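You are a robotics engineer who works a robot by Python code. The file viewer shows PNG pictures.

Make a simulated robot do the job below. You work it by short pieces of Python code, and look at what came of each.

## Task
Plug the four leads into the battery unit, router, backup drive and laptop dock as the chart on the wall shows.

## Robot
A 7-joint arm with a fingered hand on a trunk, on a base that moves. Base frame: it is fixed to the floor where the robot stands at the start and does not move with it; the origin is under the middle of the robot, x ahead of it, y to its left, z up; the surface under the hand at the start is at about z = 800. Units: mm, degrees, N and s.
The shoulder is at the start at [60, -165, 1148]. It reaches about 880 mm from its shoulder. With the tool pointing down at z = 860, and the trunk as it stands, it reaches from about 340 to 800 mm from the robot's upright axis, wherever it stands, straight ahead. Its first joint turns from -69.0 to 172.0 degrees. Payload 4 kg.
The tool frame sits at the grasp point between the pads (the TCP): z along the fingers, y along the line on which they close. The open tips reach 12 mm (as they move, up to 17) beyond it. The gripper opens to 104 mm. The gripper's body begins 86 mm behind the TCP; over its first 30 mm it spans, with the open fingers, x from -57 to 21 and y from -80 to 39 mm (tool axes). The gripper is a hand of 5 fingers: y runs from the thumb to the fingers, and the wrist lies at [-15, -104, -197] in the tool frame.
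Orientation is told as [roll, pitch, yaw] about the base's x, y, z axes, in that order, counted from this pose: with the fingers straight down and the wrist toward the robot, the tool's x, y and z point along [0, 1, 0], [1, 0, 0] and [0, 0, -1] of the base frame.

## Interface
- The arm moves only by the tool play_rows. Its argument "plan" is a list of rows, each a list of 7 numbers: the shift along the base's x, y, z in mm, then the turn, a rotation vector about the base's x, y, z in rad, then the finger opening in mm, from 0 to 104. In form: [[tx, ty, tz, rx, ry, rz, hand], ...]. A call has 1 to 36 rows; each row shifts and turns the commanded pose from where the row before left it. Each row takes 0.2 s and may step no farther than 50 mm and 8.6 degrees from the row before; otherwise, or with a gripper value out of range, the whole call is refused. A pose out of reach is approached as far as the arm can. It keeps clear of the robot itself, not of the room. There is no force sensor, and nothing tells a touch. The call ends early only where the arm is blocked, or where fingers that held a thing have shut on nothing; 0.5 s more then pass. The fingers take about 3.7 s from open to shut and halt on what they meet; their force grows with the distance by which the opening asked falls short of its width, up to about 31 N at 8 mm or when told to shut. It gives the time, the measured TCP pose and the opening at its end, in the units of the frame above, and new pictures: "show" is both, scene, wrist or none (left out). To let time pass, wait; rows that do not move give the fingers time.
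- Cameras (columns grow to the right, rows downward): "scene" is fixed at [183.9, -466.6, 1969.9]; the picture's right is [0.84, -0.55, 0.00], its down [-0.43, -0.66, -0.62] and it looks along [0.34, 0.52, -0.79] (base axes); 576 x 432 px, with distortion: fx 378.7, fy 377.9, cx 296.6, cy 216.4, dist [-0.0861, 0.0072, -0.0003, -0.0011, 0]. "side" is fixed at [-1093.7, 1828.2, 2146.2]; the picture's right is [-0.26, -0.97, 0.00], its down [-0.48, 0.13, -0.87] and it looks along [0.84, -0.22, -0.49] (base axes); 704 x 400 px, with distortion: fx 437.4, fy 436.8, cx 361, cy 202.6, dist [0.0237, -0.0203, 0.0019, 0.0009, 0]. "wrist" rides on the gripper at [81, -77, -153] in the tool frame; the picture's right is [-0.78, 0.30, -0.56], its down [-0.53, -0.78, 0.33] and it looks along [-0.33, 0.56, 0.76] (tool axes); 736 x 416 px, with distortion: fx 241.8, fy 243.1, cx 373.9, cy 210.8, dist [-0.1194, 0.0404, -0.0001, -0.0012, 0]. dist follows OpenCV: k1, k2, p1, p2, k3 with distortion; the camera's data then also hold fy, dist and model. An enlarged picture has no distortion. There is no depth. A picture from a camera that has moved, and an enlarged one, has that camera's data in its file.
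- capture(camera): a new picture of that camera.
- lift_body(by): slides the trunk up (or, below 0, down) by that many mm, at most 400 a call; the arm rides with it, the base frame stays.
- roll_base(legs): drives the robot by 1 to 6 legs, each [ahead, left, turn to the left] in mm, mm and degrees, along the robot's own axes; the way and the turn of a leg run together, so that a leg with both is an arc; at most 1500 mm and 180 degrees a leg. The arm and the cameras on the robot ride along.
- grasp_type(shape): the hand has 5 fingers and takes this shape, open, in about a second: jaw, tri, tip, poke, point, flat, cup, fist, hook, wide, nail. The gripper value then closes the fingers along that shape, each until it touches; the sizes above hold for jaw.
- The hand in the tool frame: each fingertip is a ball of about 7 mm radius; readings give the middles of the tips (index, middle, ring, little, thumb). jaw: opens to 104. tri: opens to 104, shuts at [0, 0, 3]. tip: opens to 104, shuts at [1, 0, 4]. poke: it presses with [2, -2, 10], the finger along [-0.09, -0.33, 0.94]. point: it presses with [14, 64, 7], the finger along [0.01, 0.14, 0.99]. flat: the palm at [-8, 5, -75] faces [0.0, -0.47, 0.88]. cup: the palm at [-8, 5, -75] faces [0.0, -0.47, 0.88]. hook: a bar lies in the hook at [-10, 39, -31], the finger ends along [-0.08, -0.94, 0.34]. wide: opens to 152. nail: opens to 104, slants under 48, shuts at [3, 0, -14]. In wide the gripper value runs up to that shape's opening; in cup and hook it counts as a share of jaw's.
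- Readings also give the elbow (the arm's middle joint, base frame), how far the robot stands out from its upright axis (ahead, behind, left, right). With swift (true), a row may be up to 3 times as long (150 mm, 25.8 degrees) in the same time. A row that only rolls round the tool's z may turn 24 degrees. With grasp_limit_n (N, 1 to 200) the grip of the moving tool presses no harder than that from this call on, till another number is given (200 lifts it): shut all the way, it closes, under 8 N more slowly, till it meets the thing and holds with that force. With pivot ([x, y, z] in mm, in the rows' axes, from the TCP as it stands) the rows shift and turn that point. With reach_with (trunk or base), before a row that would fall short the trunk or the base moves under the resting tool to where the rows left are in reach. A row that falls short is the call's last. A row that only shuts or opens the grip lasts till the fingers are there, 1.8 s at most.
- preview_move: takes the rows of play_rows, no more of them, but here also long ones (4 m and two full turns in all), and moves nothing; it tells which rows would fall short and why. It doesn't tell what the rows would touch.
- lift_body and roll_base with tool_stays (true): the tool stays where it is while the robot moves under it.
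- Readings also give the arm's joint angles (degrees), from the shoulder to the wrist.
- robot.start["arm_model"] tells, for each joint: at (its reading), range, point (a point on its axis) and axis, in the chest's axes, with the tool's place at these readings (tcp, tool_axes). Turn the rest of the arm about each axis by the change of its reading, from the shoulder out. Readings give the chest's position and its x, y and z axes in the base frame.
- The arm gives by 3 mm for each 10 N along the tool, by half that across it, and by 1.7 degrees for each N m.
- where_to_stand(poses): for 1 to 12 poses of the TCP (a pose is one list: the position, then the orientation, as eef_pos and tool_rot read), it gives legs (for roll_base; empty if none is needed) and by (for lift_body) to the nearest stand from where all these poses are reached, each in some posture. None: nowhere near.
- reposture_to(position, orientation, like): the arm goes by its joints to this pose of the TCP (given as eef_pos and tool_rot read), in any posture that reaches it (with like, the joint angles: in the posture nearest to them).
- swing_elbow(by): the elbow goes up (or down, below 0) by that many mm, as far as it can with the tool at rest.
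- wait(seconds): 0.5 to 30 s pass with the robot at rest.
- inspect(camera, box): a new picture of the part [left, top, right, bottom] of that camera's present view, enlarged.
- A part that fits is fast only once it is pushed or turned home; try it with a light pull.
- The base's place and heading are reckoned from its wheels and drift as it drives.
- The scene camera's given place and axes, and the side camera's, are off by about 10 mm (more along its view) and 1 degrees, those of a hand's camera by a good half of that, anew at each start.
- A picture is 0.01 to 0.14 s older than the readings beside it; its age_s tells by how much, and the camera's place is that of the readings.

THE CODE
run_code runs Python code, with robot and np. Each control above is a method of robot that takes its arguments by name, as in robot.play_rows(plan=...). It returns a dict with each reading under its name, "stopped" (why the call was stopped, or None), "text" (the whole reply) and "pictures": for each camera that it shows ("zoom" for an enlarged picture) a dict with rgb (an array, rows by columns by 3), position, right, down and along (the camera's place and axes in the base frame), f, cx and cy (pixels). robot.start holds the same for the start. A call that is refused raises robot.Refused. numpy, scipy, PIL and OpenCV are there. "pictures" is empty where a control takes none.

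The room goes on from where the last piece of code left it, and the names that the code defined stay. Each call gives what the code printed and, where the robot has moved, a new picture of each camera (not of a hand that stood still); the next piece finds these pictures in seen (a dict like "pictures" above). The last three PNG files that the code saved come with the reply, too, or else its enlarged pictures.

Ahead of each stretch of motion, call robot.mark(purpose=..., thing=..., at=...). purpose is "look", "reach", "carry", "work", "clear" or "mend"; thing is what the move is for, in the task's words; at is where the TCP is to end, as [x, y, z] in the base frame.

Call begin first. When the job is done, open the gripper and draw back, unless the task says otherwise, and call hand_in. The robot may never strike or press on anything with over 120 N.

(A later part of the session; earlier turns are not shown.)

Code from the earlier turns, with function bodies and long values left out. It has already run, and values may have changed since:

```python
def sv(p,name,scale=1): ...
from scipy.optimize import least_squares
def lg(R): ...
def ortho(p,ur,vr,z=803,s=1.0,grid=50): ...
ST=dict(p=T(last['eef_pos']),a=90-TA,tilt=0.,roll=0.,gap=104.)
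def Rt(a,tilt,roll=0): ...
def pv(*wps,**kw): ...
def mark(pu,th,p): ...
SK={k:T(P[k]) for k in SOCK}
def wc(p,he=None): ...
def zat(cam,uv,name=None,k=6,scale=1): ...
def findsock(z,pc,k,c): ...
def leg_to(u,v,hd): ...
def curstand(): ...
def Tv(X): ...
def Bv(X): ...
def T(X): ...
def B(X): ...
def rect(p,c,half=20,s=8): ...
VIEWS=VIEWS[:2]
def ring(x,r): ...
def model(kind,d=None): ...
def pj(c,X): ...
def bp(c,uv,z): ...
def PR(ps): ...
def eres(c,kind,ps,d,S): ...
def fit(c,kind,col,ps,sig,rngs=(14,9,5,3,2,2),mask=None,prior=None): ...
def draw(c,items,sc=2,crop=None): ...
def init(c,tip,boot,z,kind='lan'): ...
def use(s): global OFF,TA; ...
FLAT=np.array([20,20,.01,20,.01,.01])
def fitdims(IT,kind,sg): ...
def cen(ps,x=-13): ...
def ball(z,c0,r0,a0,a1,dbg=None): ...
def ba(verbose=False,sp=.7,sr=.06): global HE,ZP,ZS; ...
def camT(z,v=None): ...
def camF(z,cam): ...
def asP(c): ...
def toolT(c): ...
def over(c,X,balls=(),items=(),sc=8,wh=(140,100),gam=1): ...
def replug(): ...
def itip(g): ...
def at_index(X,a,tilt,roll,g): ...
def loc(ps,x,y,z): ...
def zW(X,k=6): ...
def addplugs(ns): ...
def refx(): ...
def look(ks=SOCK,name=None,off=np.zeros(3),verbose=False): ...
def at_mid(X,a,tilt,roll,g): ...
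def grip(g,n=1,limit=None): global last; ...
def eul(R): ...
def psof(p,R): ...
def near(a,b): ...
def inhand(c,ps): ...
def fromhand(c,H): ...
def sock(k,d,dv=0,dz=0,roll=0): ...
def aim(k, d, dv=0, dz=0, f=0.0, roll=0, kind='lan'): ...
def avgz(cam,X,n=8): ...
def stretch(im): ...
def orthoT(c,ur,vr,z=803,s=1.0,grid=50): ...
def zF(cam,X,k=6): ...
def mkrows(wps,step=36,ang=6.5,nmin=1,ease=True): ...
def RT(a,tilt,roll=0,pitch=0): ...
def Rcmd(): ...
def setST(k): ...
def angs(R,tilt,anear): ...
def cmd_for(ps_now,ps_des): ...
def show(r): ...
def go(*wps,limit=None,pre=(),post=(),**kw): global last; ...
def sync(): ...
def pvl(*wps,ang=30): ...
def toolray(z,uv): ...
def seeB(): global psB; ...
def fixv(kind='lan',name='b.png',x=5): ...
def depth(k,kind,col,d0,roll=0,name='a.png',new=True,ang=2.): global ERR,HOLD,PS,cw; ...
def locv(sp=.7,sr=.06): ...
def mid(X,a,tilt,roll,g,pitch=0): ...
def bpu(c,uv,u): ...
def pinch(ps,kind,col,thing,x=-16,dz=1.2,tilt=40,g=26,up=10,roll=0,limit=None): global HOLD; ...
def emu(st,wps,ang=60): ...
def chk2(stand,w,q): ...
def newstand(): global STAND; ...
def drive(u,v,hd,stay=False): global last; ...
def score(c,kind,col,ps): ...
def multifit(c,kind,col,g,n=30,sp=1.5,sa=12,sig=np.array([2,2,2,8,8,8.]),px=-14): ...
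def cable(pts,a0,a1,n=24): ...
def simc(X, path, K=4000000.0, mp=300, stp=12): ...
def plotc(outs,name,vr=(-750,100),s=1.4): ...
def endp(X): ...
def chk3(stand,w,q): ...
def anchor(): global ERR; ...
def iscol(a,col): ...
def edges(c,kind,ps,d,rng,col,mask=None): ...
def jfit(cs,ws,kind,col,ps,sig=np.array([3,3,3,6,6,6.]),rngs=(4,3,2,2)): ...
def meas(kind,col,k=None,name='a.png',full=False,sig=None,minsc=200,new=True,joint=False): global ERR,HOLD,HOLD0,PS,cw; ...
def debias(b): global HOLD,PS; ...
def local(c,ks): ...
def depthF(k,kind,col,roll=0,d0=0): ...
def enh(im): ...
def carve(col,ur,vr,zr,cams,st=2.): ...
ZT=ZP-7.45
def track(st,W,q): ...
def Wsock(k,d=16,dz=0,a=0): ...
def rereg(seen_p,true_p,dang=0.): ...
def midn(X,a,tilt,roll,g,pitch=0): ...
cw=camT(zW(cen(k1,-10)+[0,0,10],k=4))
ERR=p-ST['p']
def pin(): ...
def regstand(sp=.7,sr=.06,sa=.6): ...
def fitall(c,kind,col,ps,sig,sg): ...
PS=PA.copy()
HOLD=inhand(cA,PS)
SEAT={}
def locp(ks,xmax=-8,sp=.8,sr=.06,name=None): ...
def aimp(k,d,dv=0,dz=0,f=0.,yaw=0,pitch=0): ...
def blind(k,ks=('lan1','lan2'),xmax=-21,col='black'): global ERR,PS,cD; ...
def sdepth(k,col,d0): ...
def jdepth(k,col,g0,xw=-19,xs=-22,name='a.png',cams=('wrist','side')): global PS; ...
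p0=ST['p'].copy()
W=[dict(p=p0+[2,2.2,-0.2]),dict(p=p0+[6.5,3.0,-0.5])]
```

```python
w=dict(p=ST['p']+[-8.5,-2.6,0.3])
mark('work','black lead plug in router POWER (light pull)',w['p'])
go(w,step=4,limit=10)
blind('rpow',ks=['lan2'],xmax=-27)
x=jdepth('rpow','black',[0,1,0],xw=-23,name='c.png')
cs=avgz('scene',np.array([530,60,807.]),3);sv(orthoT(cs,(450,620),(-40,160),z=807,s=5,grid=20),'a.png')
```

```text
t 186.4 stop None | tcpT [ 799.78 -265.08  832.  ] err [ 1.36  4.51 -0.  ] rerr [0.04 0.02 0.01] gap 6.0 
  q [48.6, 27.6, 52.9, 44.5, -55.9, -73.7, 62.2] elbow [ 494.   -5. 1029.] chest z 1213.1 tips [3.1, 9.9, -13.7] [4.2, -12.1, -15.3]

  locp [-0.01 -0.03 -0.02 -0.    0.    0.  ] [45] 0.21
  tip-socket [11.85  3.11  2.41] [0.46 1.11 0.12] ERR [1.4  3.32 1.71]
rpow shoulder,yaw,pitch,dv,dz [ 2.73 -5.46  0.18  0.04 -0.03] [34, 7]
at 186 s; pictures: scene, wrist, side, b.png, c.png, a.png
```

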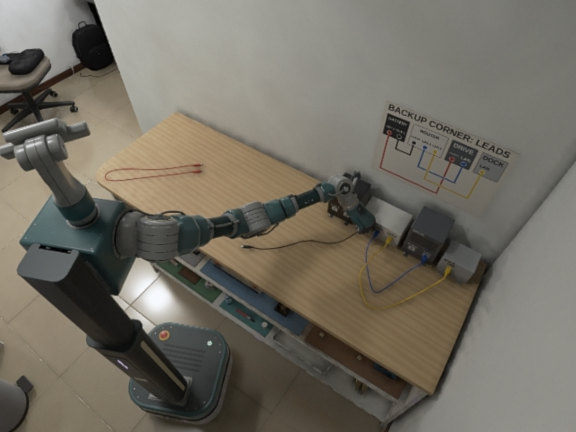

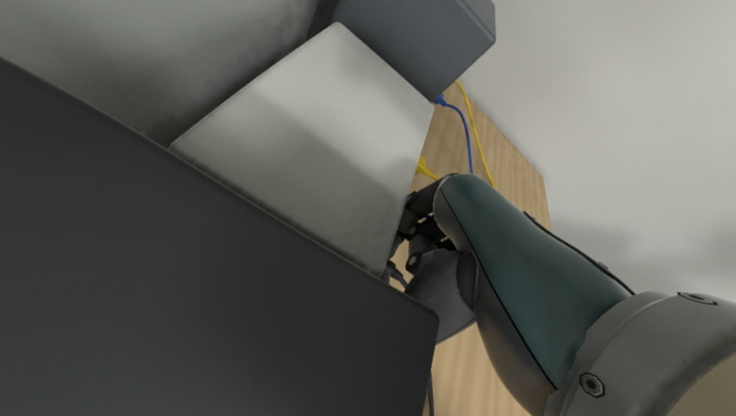

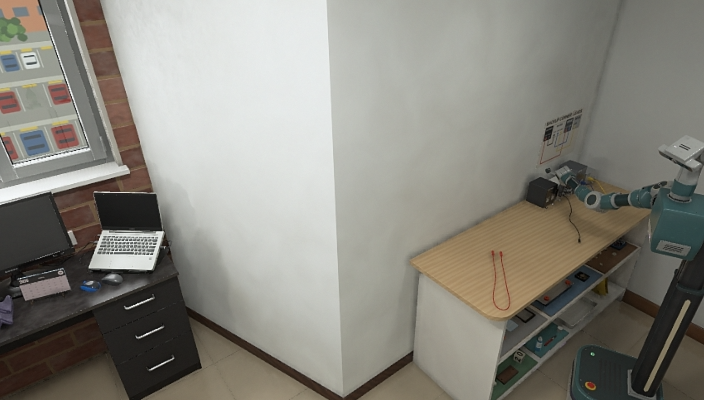

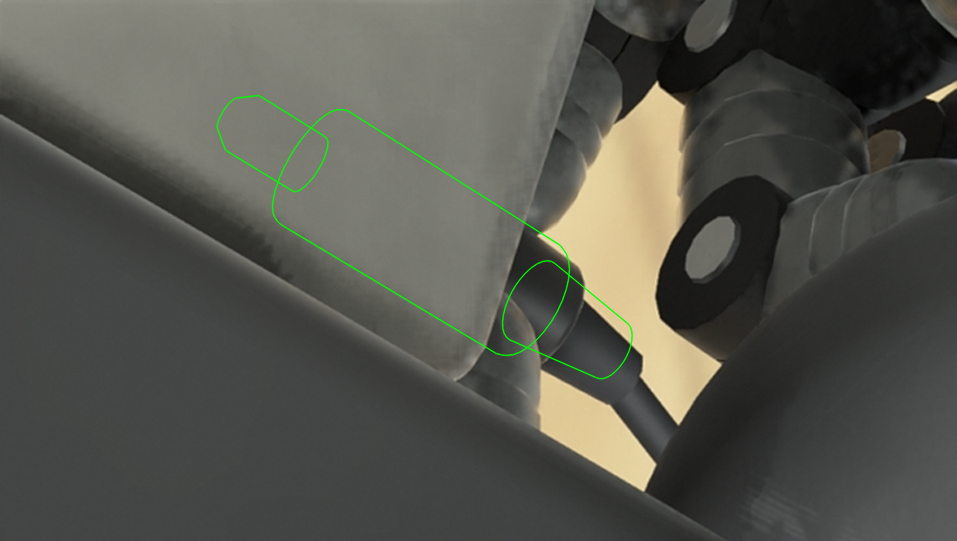

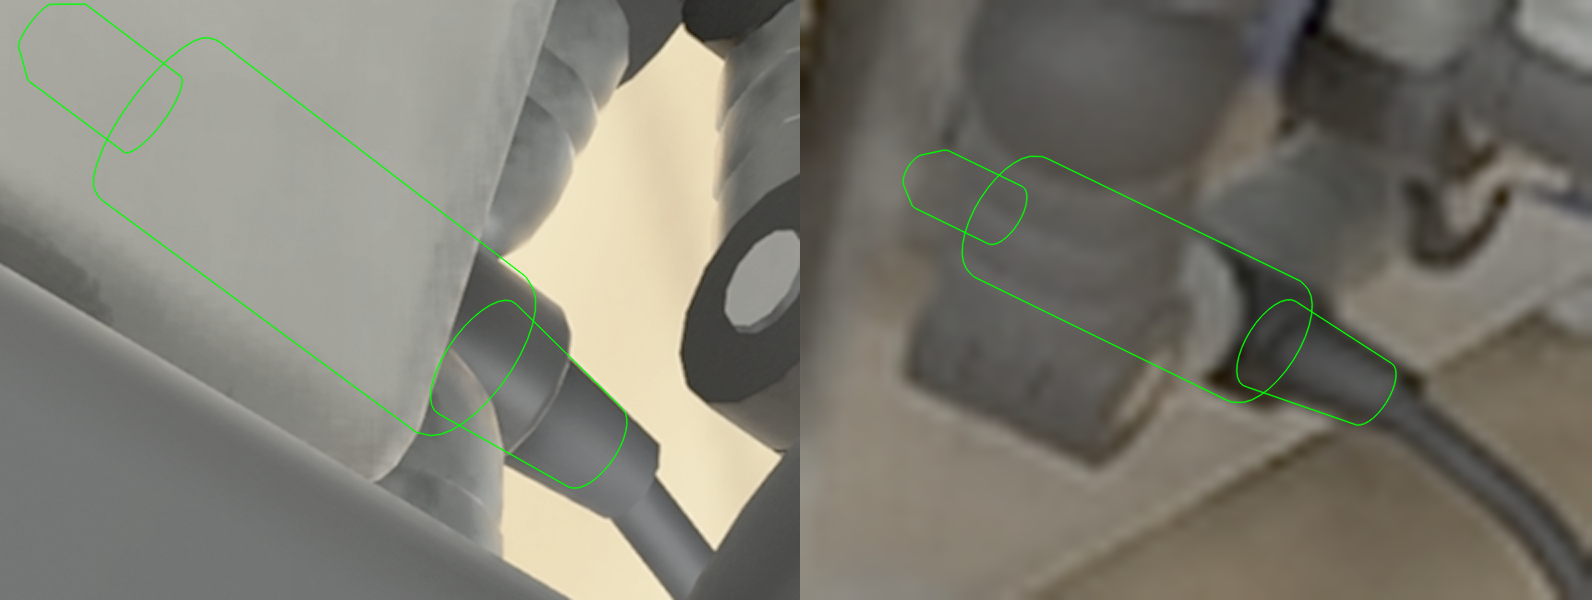

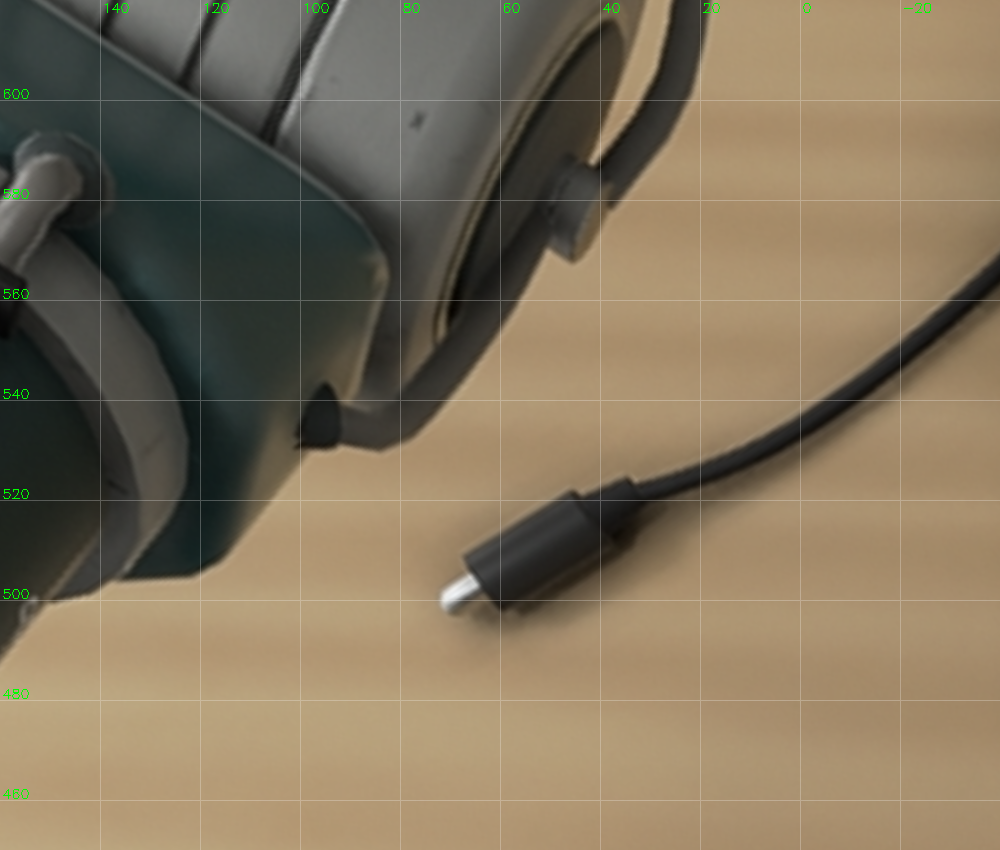

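```python
k2,*inf=fit(cs,'pow','black',np.array([503.5,63,ZT+6,120,0,0.]),FLAT,rngs=(6,4,3,2,2));print(k2,inf[:2])
ERR=np.array([-1.5,1.2,-.3]);TL=13
c0=SK['rpow']+[-17.5,0,0];G=loc(k2,-19,0,0.5)
W=[midn(c0+[-8,0,28],1,3,0,20),midn([745,-215,890],22,8,0,22),midn([590,-20,875],90,TL,0,22),midn(G+[0,0,24],k2[3],TL,0,22)]
if pvl(*W,midn(G,k2[3],TL,0,22),midn([650,-80,860],60,TL,0,0),midn(SK['out2']+[-8,0,0],0,TL,0,0)):
    mark('clear','black lead plug in router POWER',W[0]['p'])
    go(dict(p=ST['p']+[2.5,0.6,0],gap=20),post=[20],limit=20)
    go(W[0],step=14)
    x=jdepth('rpow','black',[0,0,0],xs=-1,name='c.png',cams=('side',))
```

```text
[503.33  63.53 807.13 121.04  -0.    -0.  ] [56, 0.33]
14 every row is in reach

t 188.0 stop None | tcpT [ 799.85 -265.88  834.3 ] err [-1.07  3.11  2.3 ] rerr [-0.16  0.02 -0.09] gap 19.8 
  q [49.0, 27.8, 52.6, 44.0, -56.1, -73.8, 62.5] elbow [ 495.   -5. 1028.] chest z 1213.0 tips [3.0, 17.3, -14.2] [3.0, -18.4, -14.4]
t 189.3 stop None | tcpT [ 790.89 -265.51  861.3 ] err [-2.48  3.38  1.16] rerr [-0.2   0.1  -0.13] gap 19.9 
  q [47.8, 25.2, 53.2, 53.8, -54.8, -77.0, 57.4] elbow [ 489.    9. 1020.] chest z 1213.5 tips [3.0, 17.3, -14.2] [3.0, -18.4, -14.4]
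rpow shoulder,yaw,pitch,dv,dz [ 0.19 -1.73  3.23  0.06 -0.1 ] [24]
at 189 s; pictures: scene, wrist, side, c.png
```

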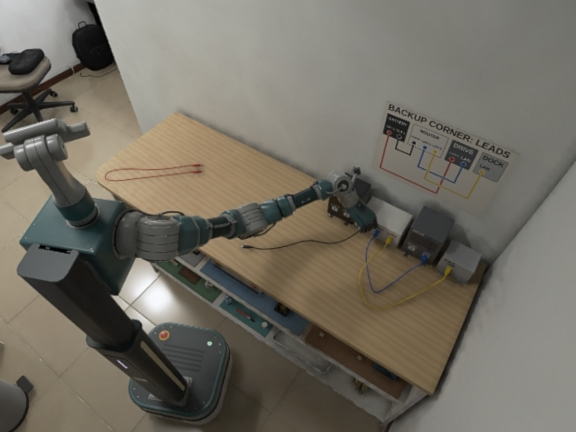

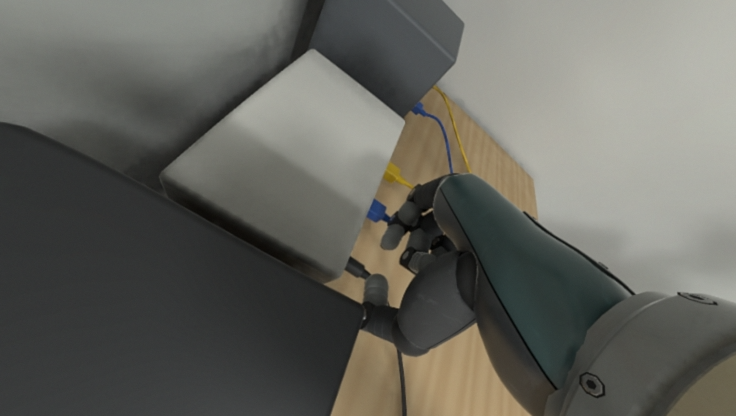

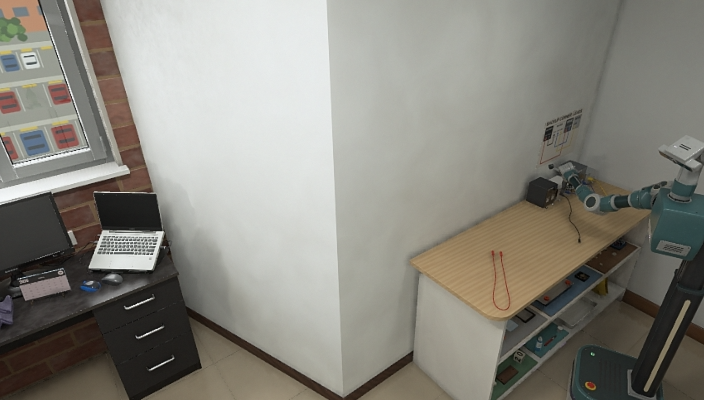

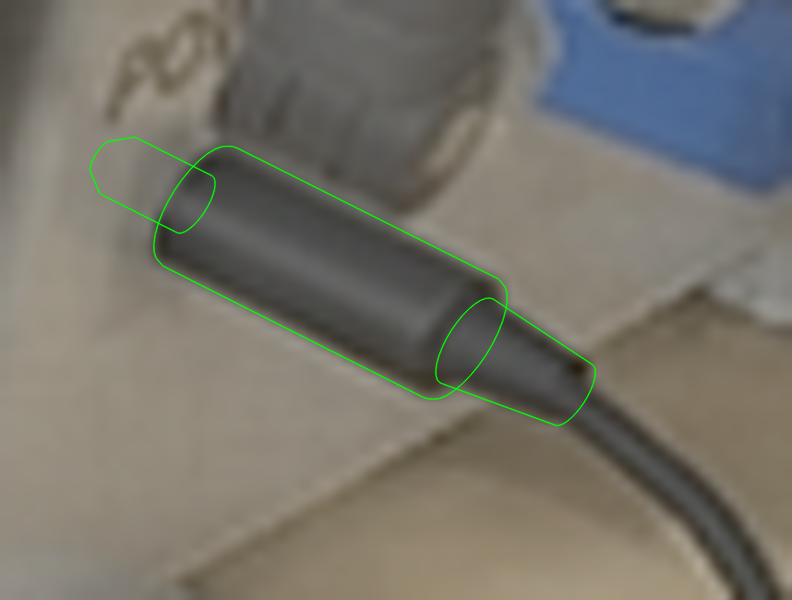

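```python
mark('reach','black lead, second plug',midn(G,k2[3],TL,0,22)['p'])
go(*W[1:],step=40,ang=7.8)
def tablefit(g,col):
    global ERR
    ca=avgz('wrist',cen(g,-10),3);p,R=toolT(ca);ERR=p-ST['p'];out=[]
    for d in [(0,0),(3,0),(-3,0),(0,3),(0,-3)]:
        q,*inf=fit(ca,'pow',col,g+np.r_[d,0,0,0,0],FLAT,rngs=(28,18,10,5,3,2,2));out.append((score(ca,'pow',col,q),q))
    kw=max(out,key=lambda o:o[0])[1];kf,*inf=fit(ca,'pow',col,kw,np.array([3,3,3,5,.01,.01]),rngs=(3,2,2))
    print('flat',kw,'free',kf,inf[:2],'ERR',ERR);sv(draw(ca,[('pow',kf)],1.5),'a.png');return kw,kf
kw,kf=tablefit(k2,'black')
```

```text
t 194.0 stop None | tcpT [513.4   50.15 817.8 ] err [-1.29  3.04  0.35] rerr [-0.03 -0.14 -0.17] gap 22.5 
  q [-23.2, 13.8, 34.6, 126.4, 50.7, -81.3, -17.6] elbow [149. -75. 906.] chest z 1213.4 tips [3.2, 18.6, -13.8] [2.2, -18.9, -15.6]
flat [503.4   65.78 807.13 121.47   0.    -0.  ] free [503.54  65.76 806.82 121.53   0.    -0.  ] [220, 0.25] ERR [-0.76  4.46  1.58]
at 194 s; pictures: scene, wrist, side, a.png
```

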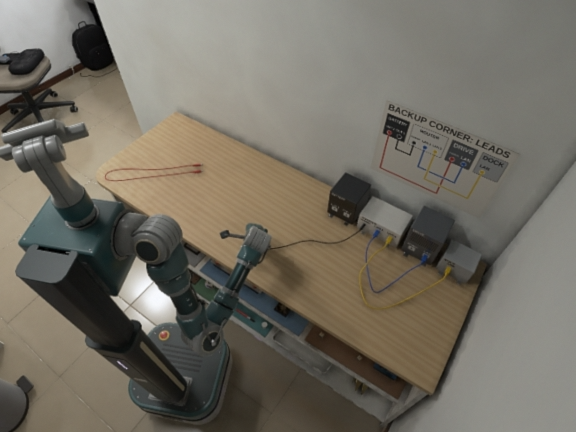

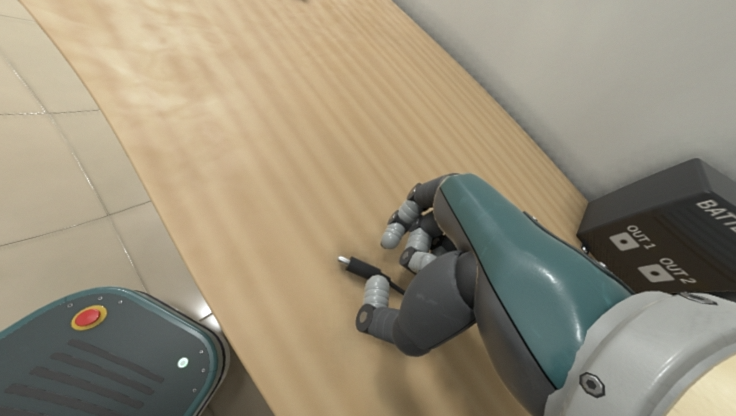

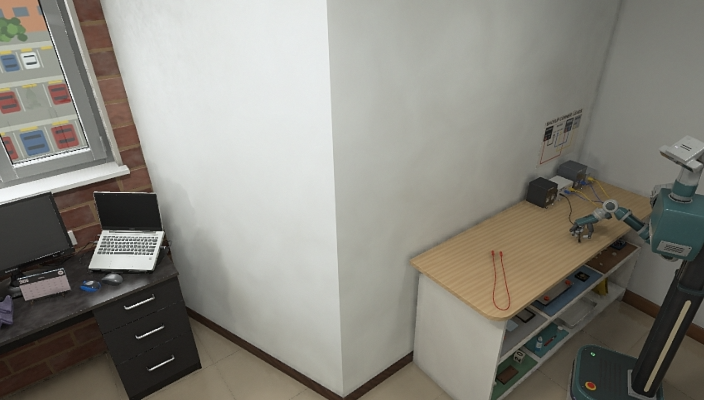

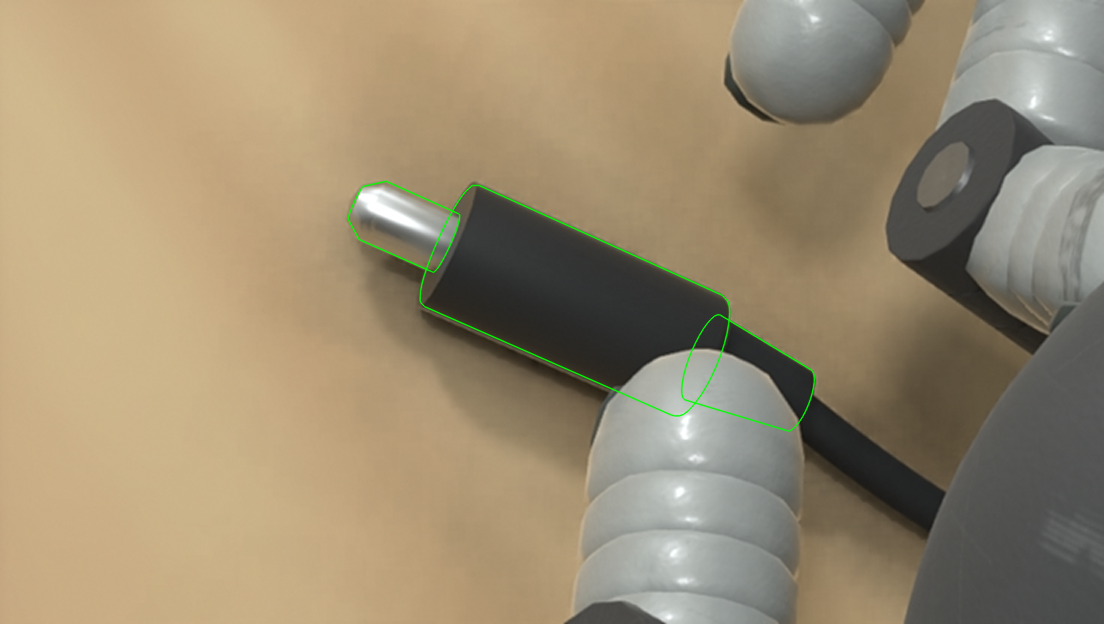

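```python
def nailpick(kf,col,thing,tl,x=-19,dz=-1.0):
    global HOLD
    a=near(kf[3],ST['a']);G=loc(kf,x,-0.3,dz);W=[midn(G+[0,0,8],a,tl,0,22),midn(G,a,tl,0,21)]
    mark('reach',thing,W[-1]['p'])
    go(*W,step=10)
    ST['gap']=0;r=robot.play_rows(plan=[[0,0,0,0,0,0,0]]*2,grasp_limit_n=6);globals()['last']=r;show(r)
    Rw=Rcmd();HOLD=((kf[:3]-ST['p']-ERR-[0,0,1.5])@Rw,Rw.T@PR(kf))
    meas('pow',col,minsc=100);pin()
nailpick(kf,'black','black lead, second plug',TL)
```

```text
t 195.3 stop None | tcpT [513.2   48.27 792.9 ] err [-1.35  1.95  3.14] rerr [ 0.19 -0.12 -0.16] gap 21.4 
  q [-24.1, 12.9, 33.4, 122.8, 50.4, -77.6, -21.2] elbow [144. -69. 906.] chest z 1213.9 tips [3.5, 16.8, -13.7] [1.8, -17.7, -15.7]
t 197.0 stop None | tcpT [515.07  48.51 793.1 ] err [0.52 2.19 3.34] rerr [ 0.24 -0.2  -0.16] gap 7.6 
  q [-24.1, 12.8, 33.4, 122.8, 50.5, -77.5, -21.3] elbow [144. -69. 906.] chest z 1213.7 tips [4.3, 8.3, -14.3] [2.6, -12.7, -15.7]
out1 [0.8 1.6]; out2 [0.7 1.6]
  view d [ 0.14 -0.72 -1.05  0.05  0.05 -0.02] px 0.28
plug [501.29  63.84 806.92 123.15  -0.34  -0.19] score 217 [0.26, array([0.13, 0.05, 0.29, 0.21, 0.47, 0.01])] 
  moved in hand [-1.22  0.15 -0.43  1.63 -0.42 -0.  ] ERR [-1.76  2.43  3.59]
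  pinch in plug [-19.8   -0.71   0.78] tips [4.3, 8.3, -14.3] [2.6, -12.7, -15.7] mid z -53.4
at 197 s; pictures: scene, wrist, side, a.png
```

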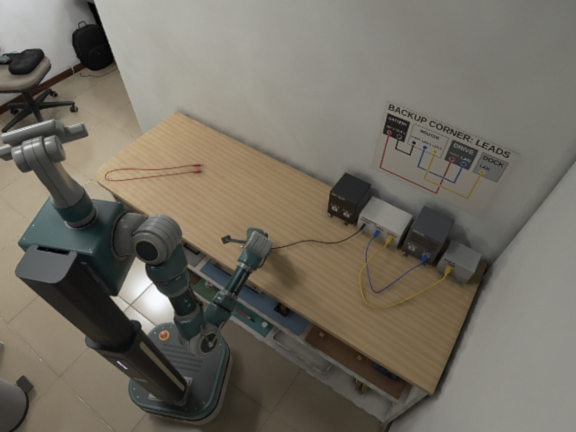

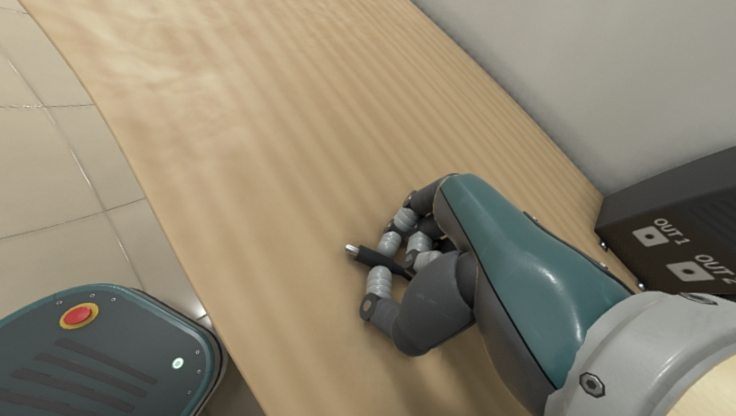

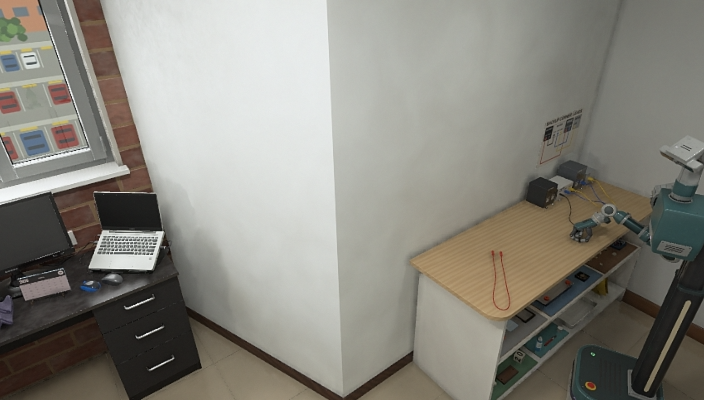

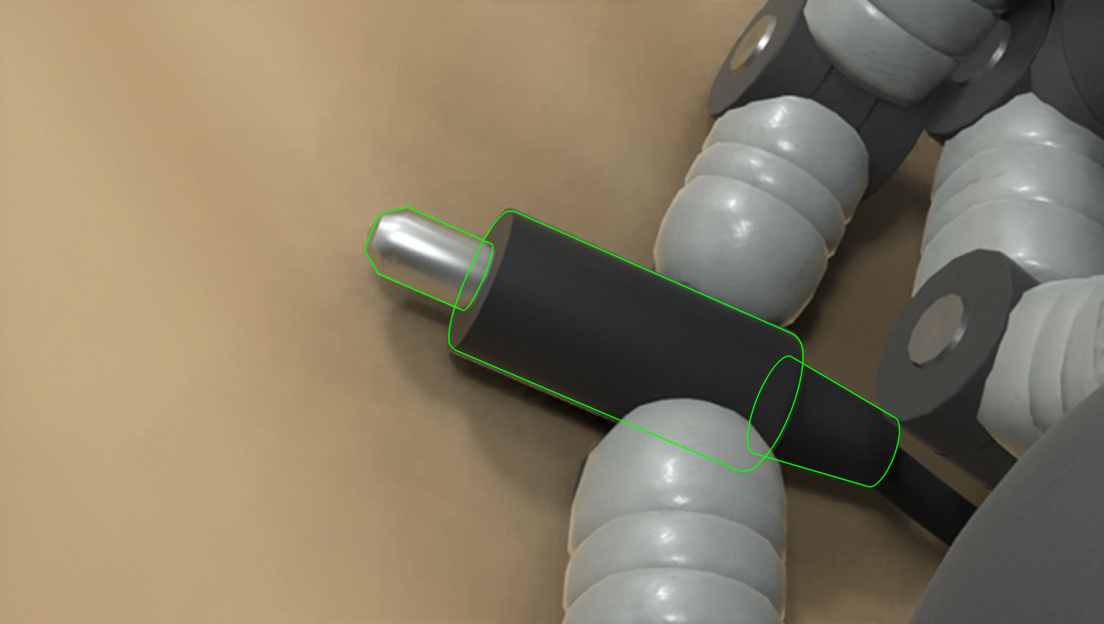

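```python
ERRp=ERR.copy()
PSs=[[505,58,828,121,0,0],[575,12,851,84,0,0],[668,-92,853,38,0,0],[742,-186,848,2,0,0]]
W=[cmd_for(PS,np.array(p,float)) for p in PSs]
for w in W: w['p']=w['p']+ERRp-np.array([-1.2,2.5,1.0])
if pvl(*W):
    mark('carry','black lead plug to battery OUT 2',W[-1]['p'])
    go(W[0],step=9,limit=9)
    go(*W[1:],step=24,ang=6.5)
    VIEWS.append(look(ks=['out1','out2','dpow'],name='c.png'));locv();HOLD0=HOLD
    meas('pow','black','out2',minsc=100,new=False);pin();fixv('pow',x=-12)
```

```text
7 every row is in reach

t 198.1 stop None | tcpT [515.33  43.55 812.8 ] err [-1.72  3.51 -0.52] rerr [-0.12 -0.07 -0.11] gap 6.7 
  q [-23.7, 13.8, 35.2, 125.5, 50.5, -80.2, -17.2] elbow [148. -79. 908.] chest z 1214.4 tips [3.8, 9.8, -14.0] [1.9, -13.6, -15.3]
t 202.7 stop None | tcpT [ 723.88 -188.04  834.2 ] err [-0.54  2.45  0.88] rerr [ 0.   -0.06 -0.31] gap 7.1 
  q [19.7, 17.0, 39.2, 87.6, -31.1, -88.9, 70.9] elbow [373.   6. 916.] chest z 1214.6 tips [3.8, 9.8, -14.0] [3.8, -12.7, -15.0]
out1 [-0.9 -3. ]; out2 [-1.8 -2.8]; dpow -
  view d [ 0.87  0.52  0.05  0.02 -0.02 -0.01] px 0.09
plug [ 744.06 -186.31  850.25    2.28    2.8     0.36] score 235 [0.3, array([0.04, 0.12, 0.28, 0.16, 0.38, 0.01])] 
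  moved in hand [ 0.65  1.29  1.97  0.35  2.88 -0.  ] ERR [0.19 1.   1.3 ]
  tip-socket [-66.06   3.23   4.43] shoulder [-74.94   2.88   4.  ]
  pinch in plug [-20.54  -1.86  -0.15] tips [3.8, 9.8, -14.0] [3.8, -12.7, -15.0] mid z -55.6
at 203 s; pictures: scene, wrist, side, c.png, a.png, b.png
```

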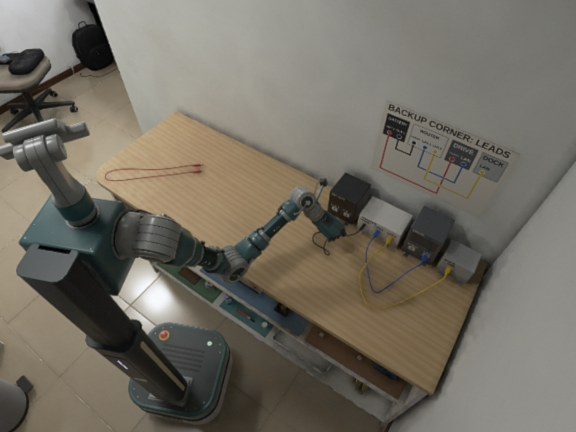

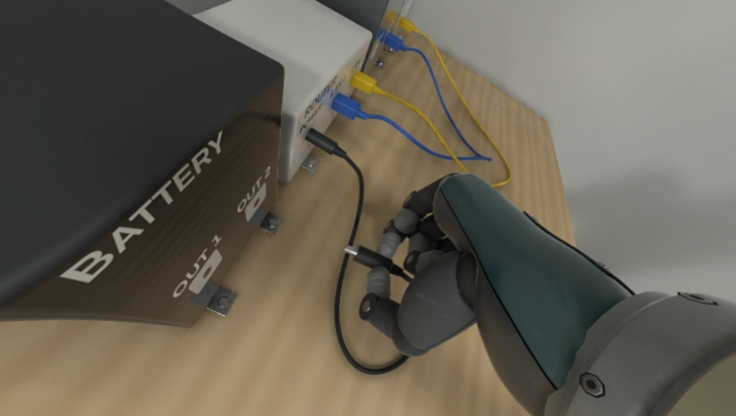

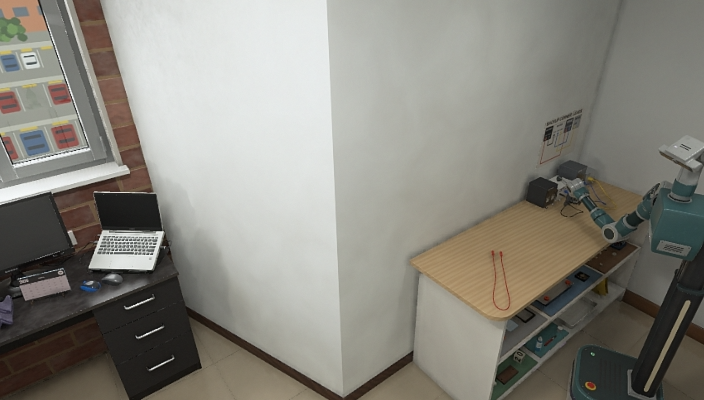

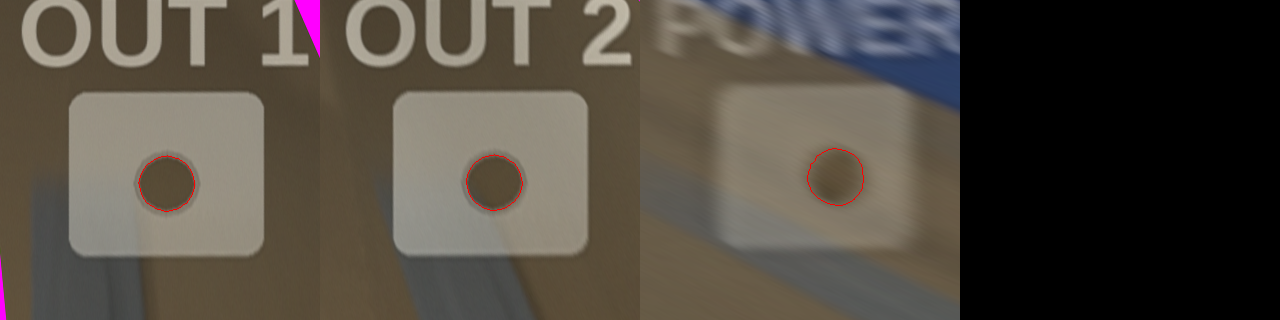

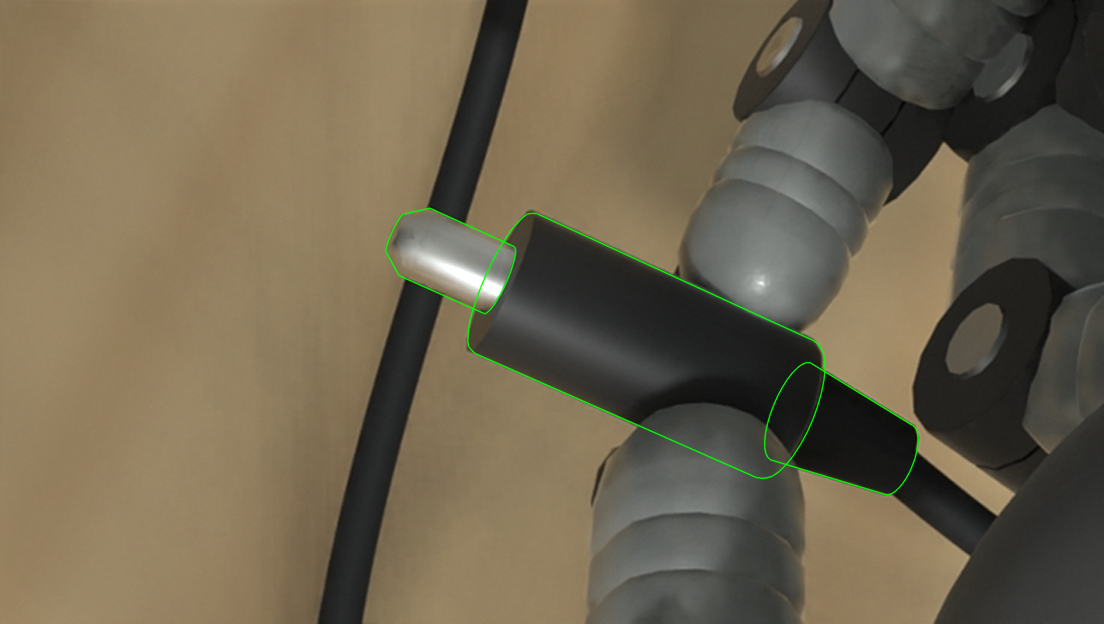

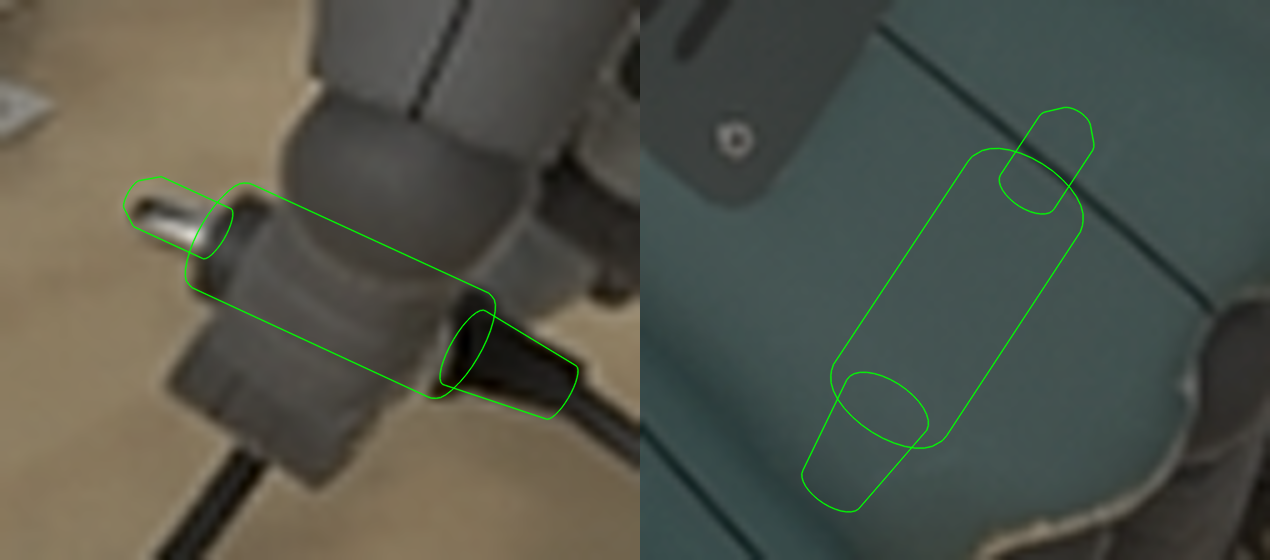

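```python
def slide(ps,c,dn,dr):
    # move nose tip / boot end away from the wrist camera by dn / dr mm
    a_,b_=cen(ps,8.9),cen(ps,-36);un=lambda x:(x-c['o'])/np.linalg.norm(x-c['o']);a_=a_+dn*un(a_);b_=b_+dr*un(b_);d=(a_-b_)/np.linalg.norm(a_-b_)
    return np.r_[(a_+b_)/2+d*13.55,np.degrees(np.arctan2(d[1],d[0])),np.degrees(np.arcsin(d[2])),0]
PS=slide(PS,cw,2.2,0.5);HOLD=inhand(cw,PS);print(PS);pin();fixv('pow',x=-12,name='d.png')
for k,kind,col in [('rpow','pow','black'),('lan1','lan','blue'),('lan2','lan','yellow')]:
    g=SEAT[k][2] if k in SEAT else sock(k,-.2)+[0,0,0,-1.7,3,0];c=camT(zW(cen(g,-14)));q,*inf=fit(c,kind,col,g,np.array([.3,.3,.05,1.5,1.5,.3]),rngs=(14,9,5,3,2,2));print(k,q[:3]-SK[k],q[3:],inf[:2])
    SEAT[k]=(kind,col,q)
w=aimp('out2',-3.0,0.3,0.3,f=1,yaw=0,pitch=0.3)
mark('carry','black lead plug to battery OUT 2',w['p'])
go(w,step=13)
blind('out2',ks=['rpow','lan1','lan2'],xmax=-24)
```

```text
[ 743.89 -187.05  848.56    1.41    0.79    0.  ]
  pinch in plug [-20.27  -1.43   0.81] tips [3.8, 9.8, -14.0] [3.8, -12.7, -15.0] mid z -55.6
rpow [0.23 0.45 0.02] [-4.72  0.51  0.14] [204, 0.25]
lan1 [0.32 0.38 0.08] [-1.83 -1.57 89.96] [181, 0.22]
lan2 [0.41 0.18 0.07] [-2.35 -2.17 89.56] [161, 0.01]
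t 205.1 stop None | tcpT [ 786.33 -188.84  830.8 ] err [-1.14  3.02 -0.63] rerr [ 0.11  0.15 -0.4 ] gap 7.1 
  q [30.3, 21.6, 35.6, 69.7, -34.4, -84.3, 76.2] elbow [426.   5. 950.] chest z 1213.0 tips [3.8, 9.8, -14.0] [3.8, -12.7, -15.0]

  locp [-0.08 -0.59  0.85 -0.02  0.    0.02] [78, 74, 61] 0.22
  tip-socket [-3.64  0.38 -0.66] [-0.08  0.34  0.08] ERR [-0.45  1.15  0.32]
at 205 s; pictures: scene, wrist, side, d.png, a.png, b.png
```

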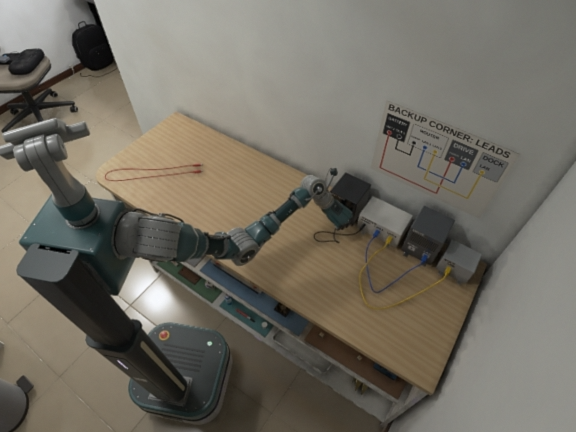

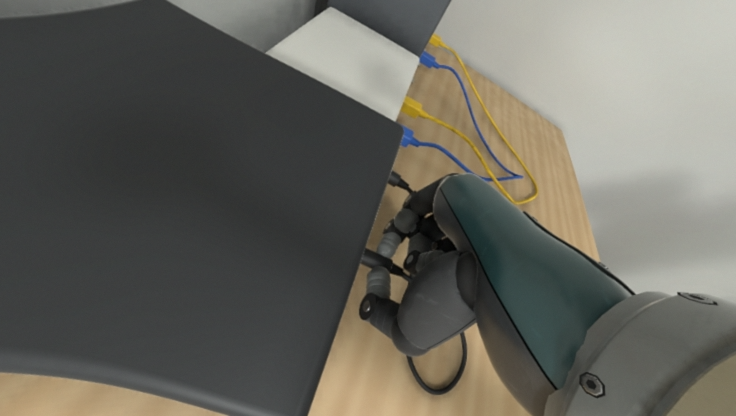

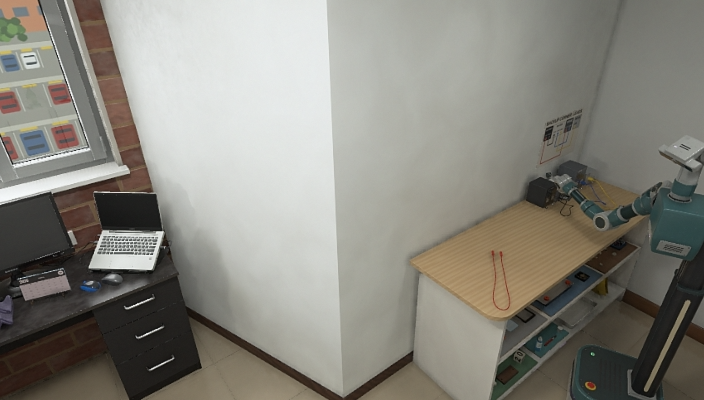

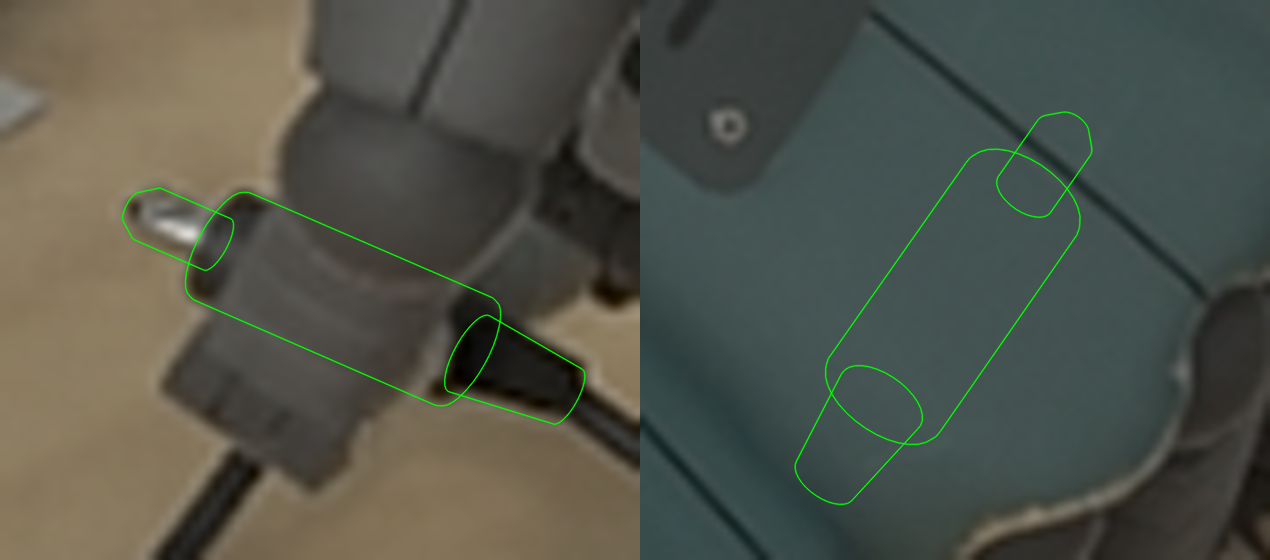

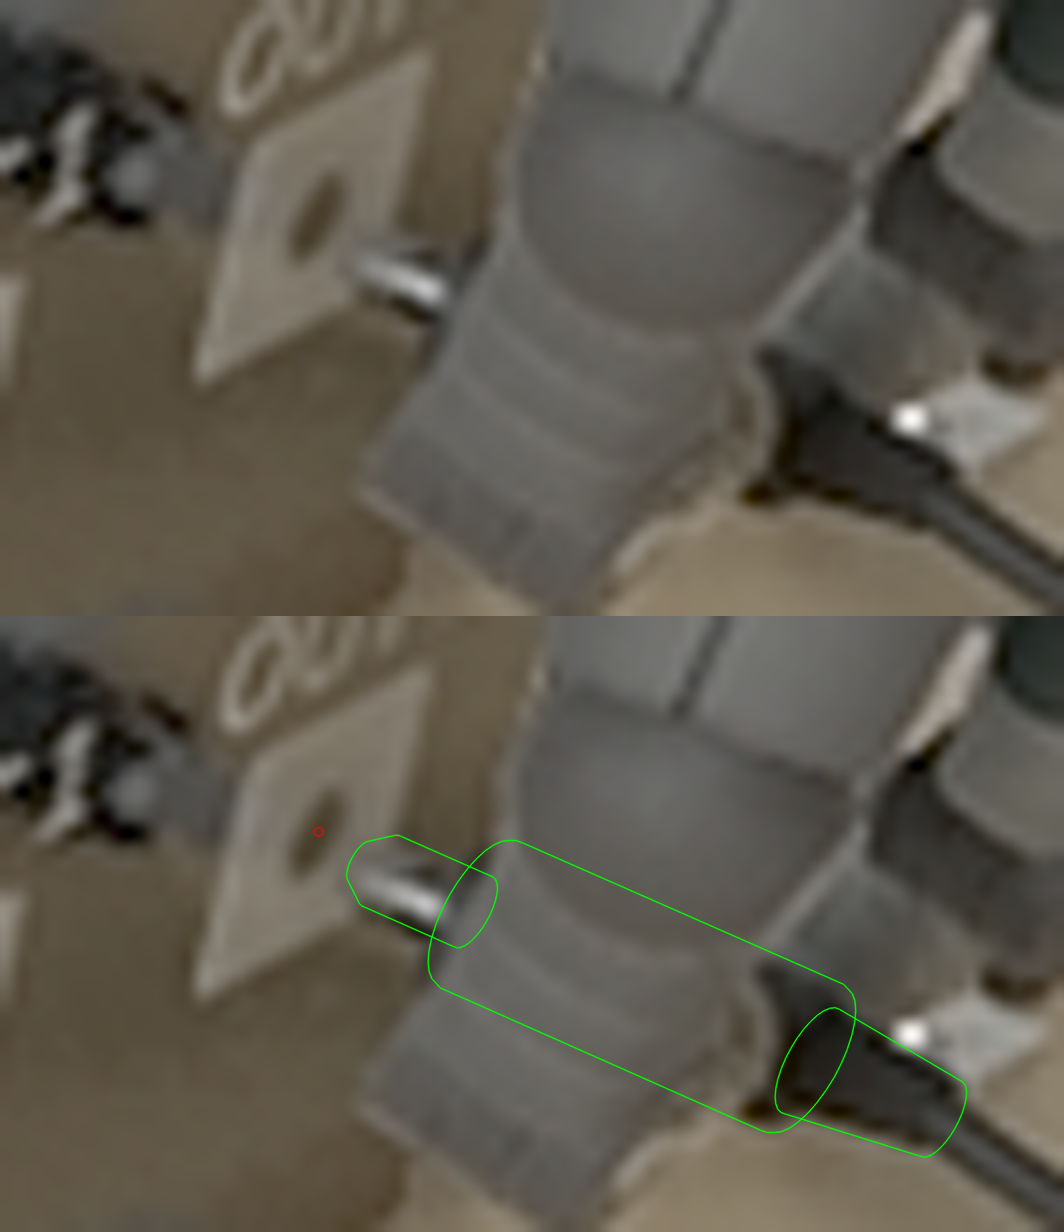

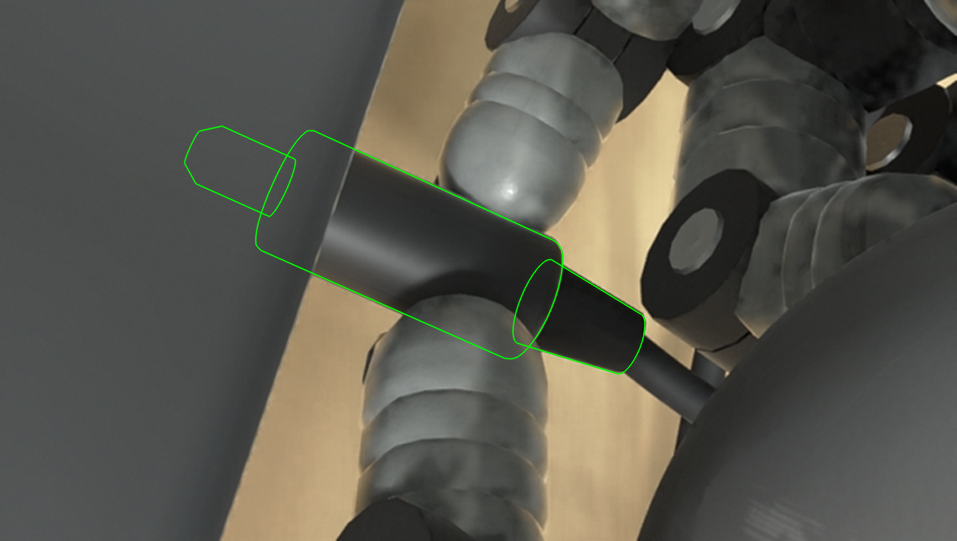

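```python
w=aimp('out2',1.5,0.2,0.1);ERR0=ERR.copy()
W=[aimp('out2',-1,0.2,0.1),w,dict(p=w['p']+[7,1.6,0])]
mark('work','black lead plug into battery OUT 2',W[-1]['p'])
go(*W,step=2.2,limit=12)
blind('out2',ks=['lan2'],xmax=-27)
x=jdepth('out2','black',[-3.5,1,0],xw=-25,name='c.png')
```

```text
t 207.1 stop None | tcpT [ 795.62 -189.69  832.3 ] err [-3.99  0.75  0.11] rerr [ 0.11  0.15 -0.5 ] gap 6.3 
  q [32.2, 22.3, 34.9, 66.6, -34.9, -83.6, 77.0] elbow [435.   3. 959.] chest z 1213.1 tips [4.0, 9.6, -13.6] [2.5, -11.9, -15.7]

  locp [ 0.14 -0.03 -0.   -0.   -0.    0.  ] [40] 0.02
  tip-socket [4.75 0.51 0.51] [-0.13  0.22  0.02] ERR [-4.23 -0.14  0.79]
out2 shoulder,yaw,pitch,dv,dz [-5.28 -0.14 -1.62  0.01 -0.  ] [82, 7]
at 207 s; pictures: scene, wrist, side, a.png, b.png, c.png
```

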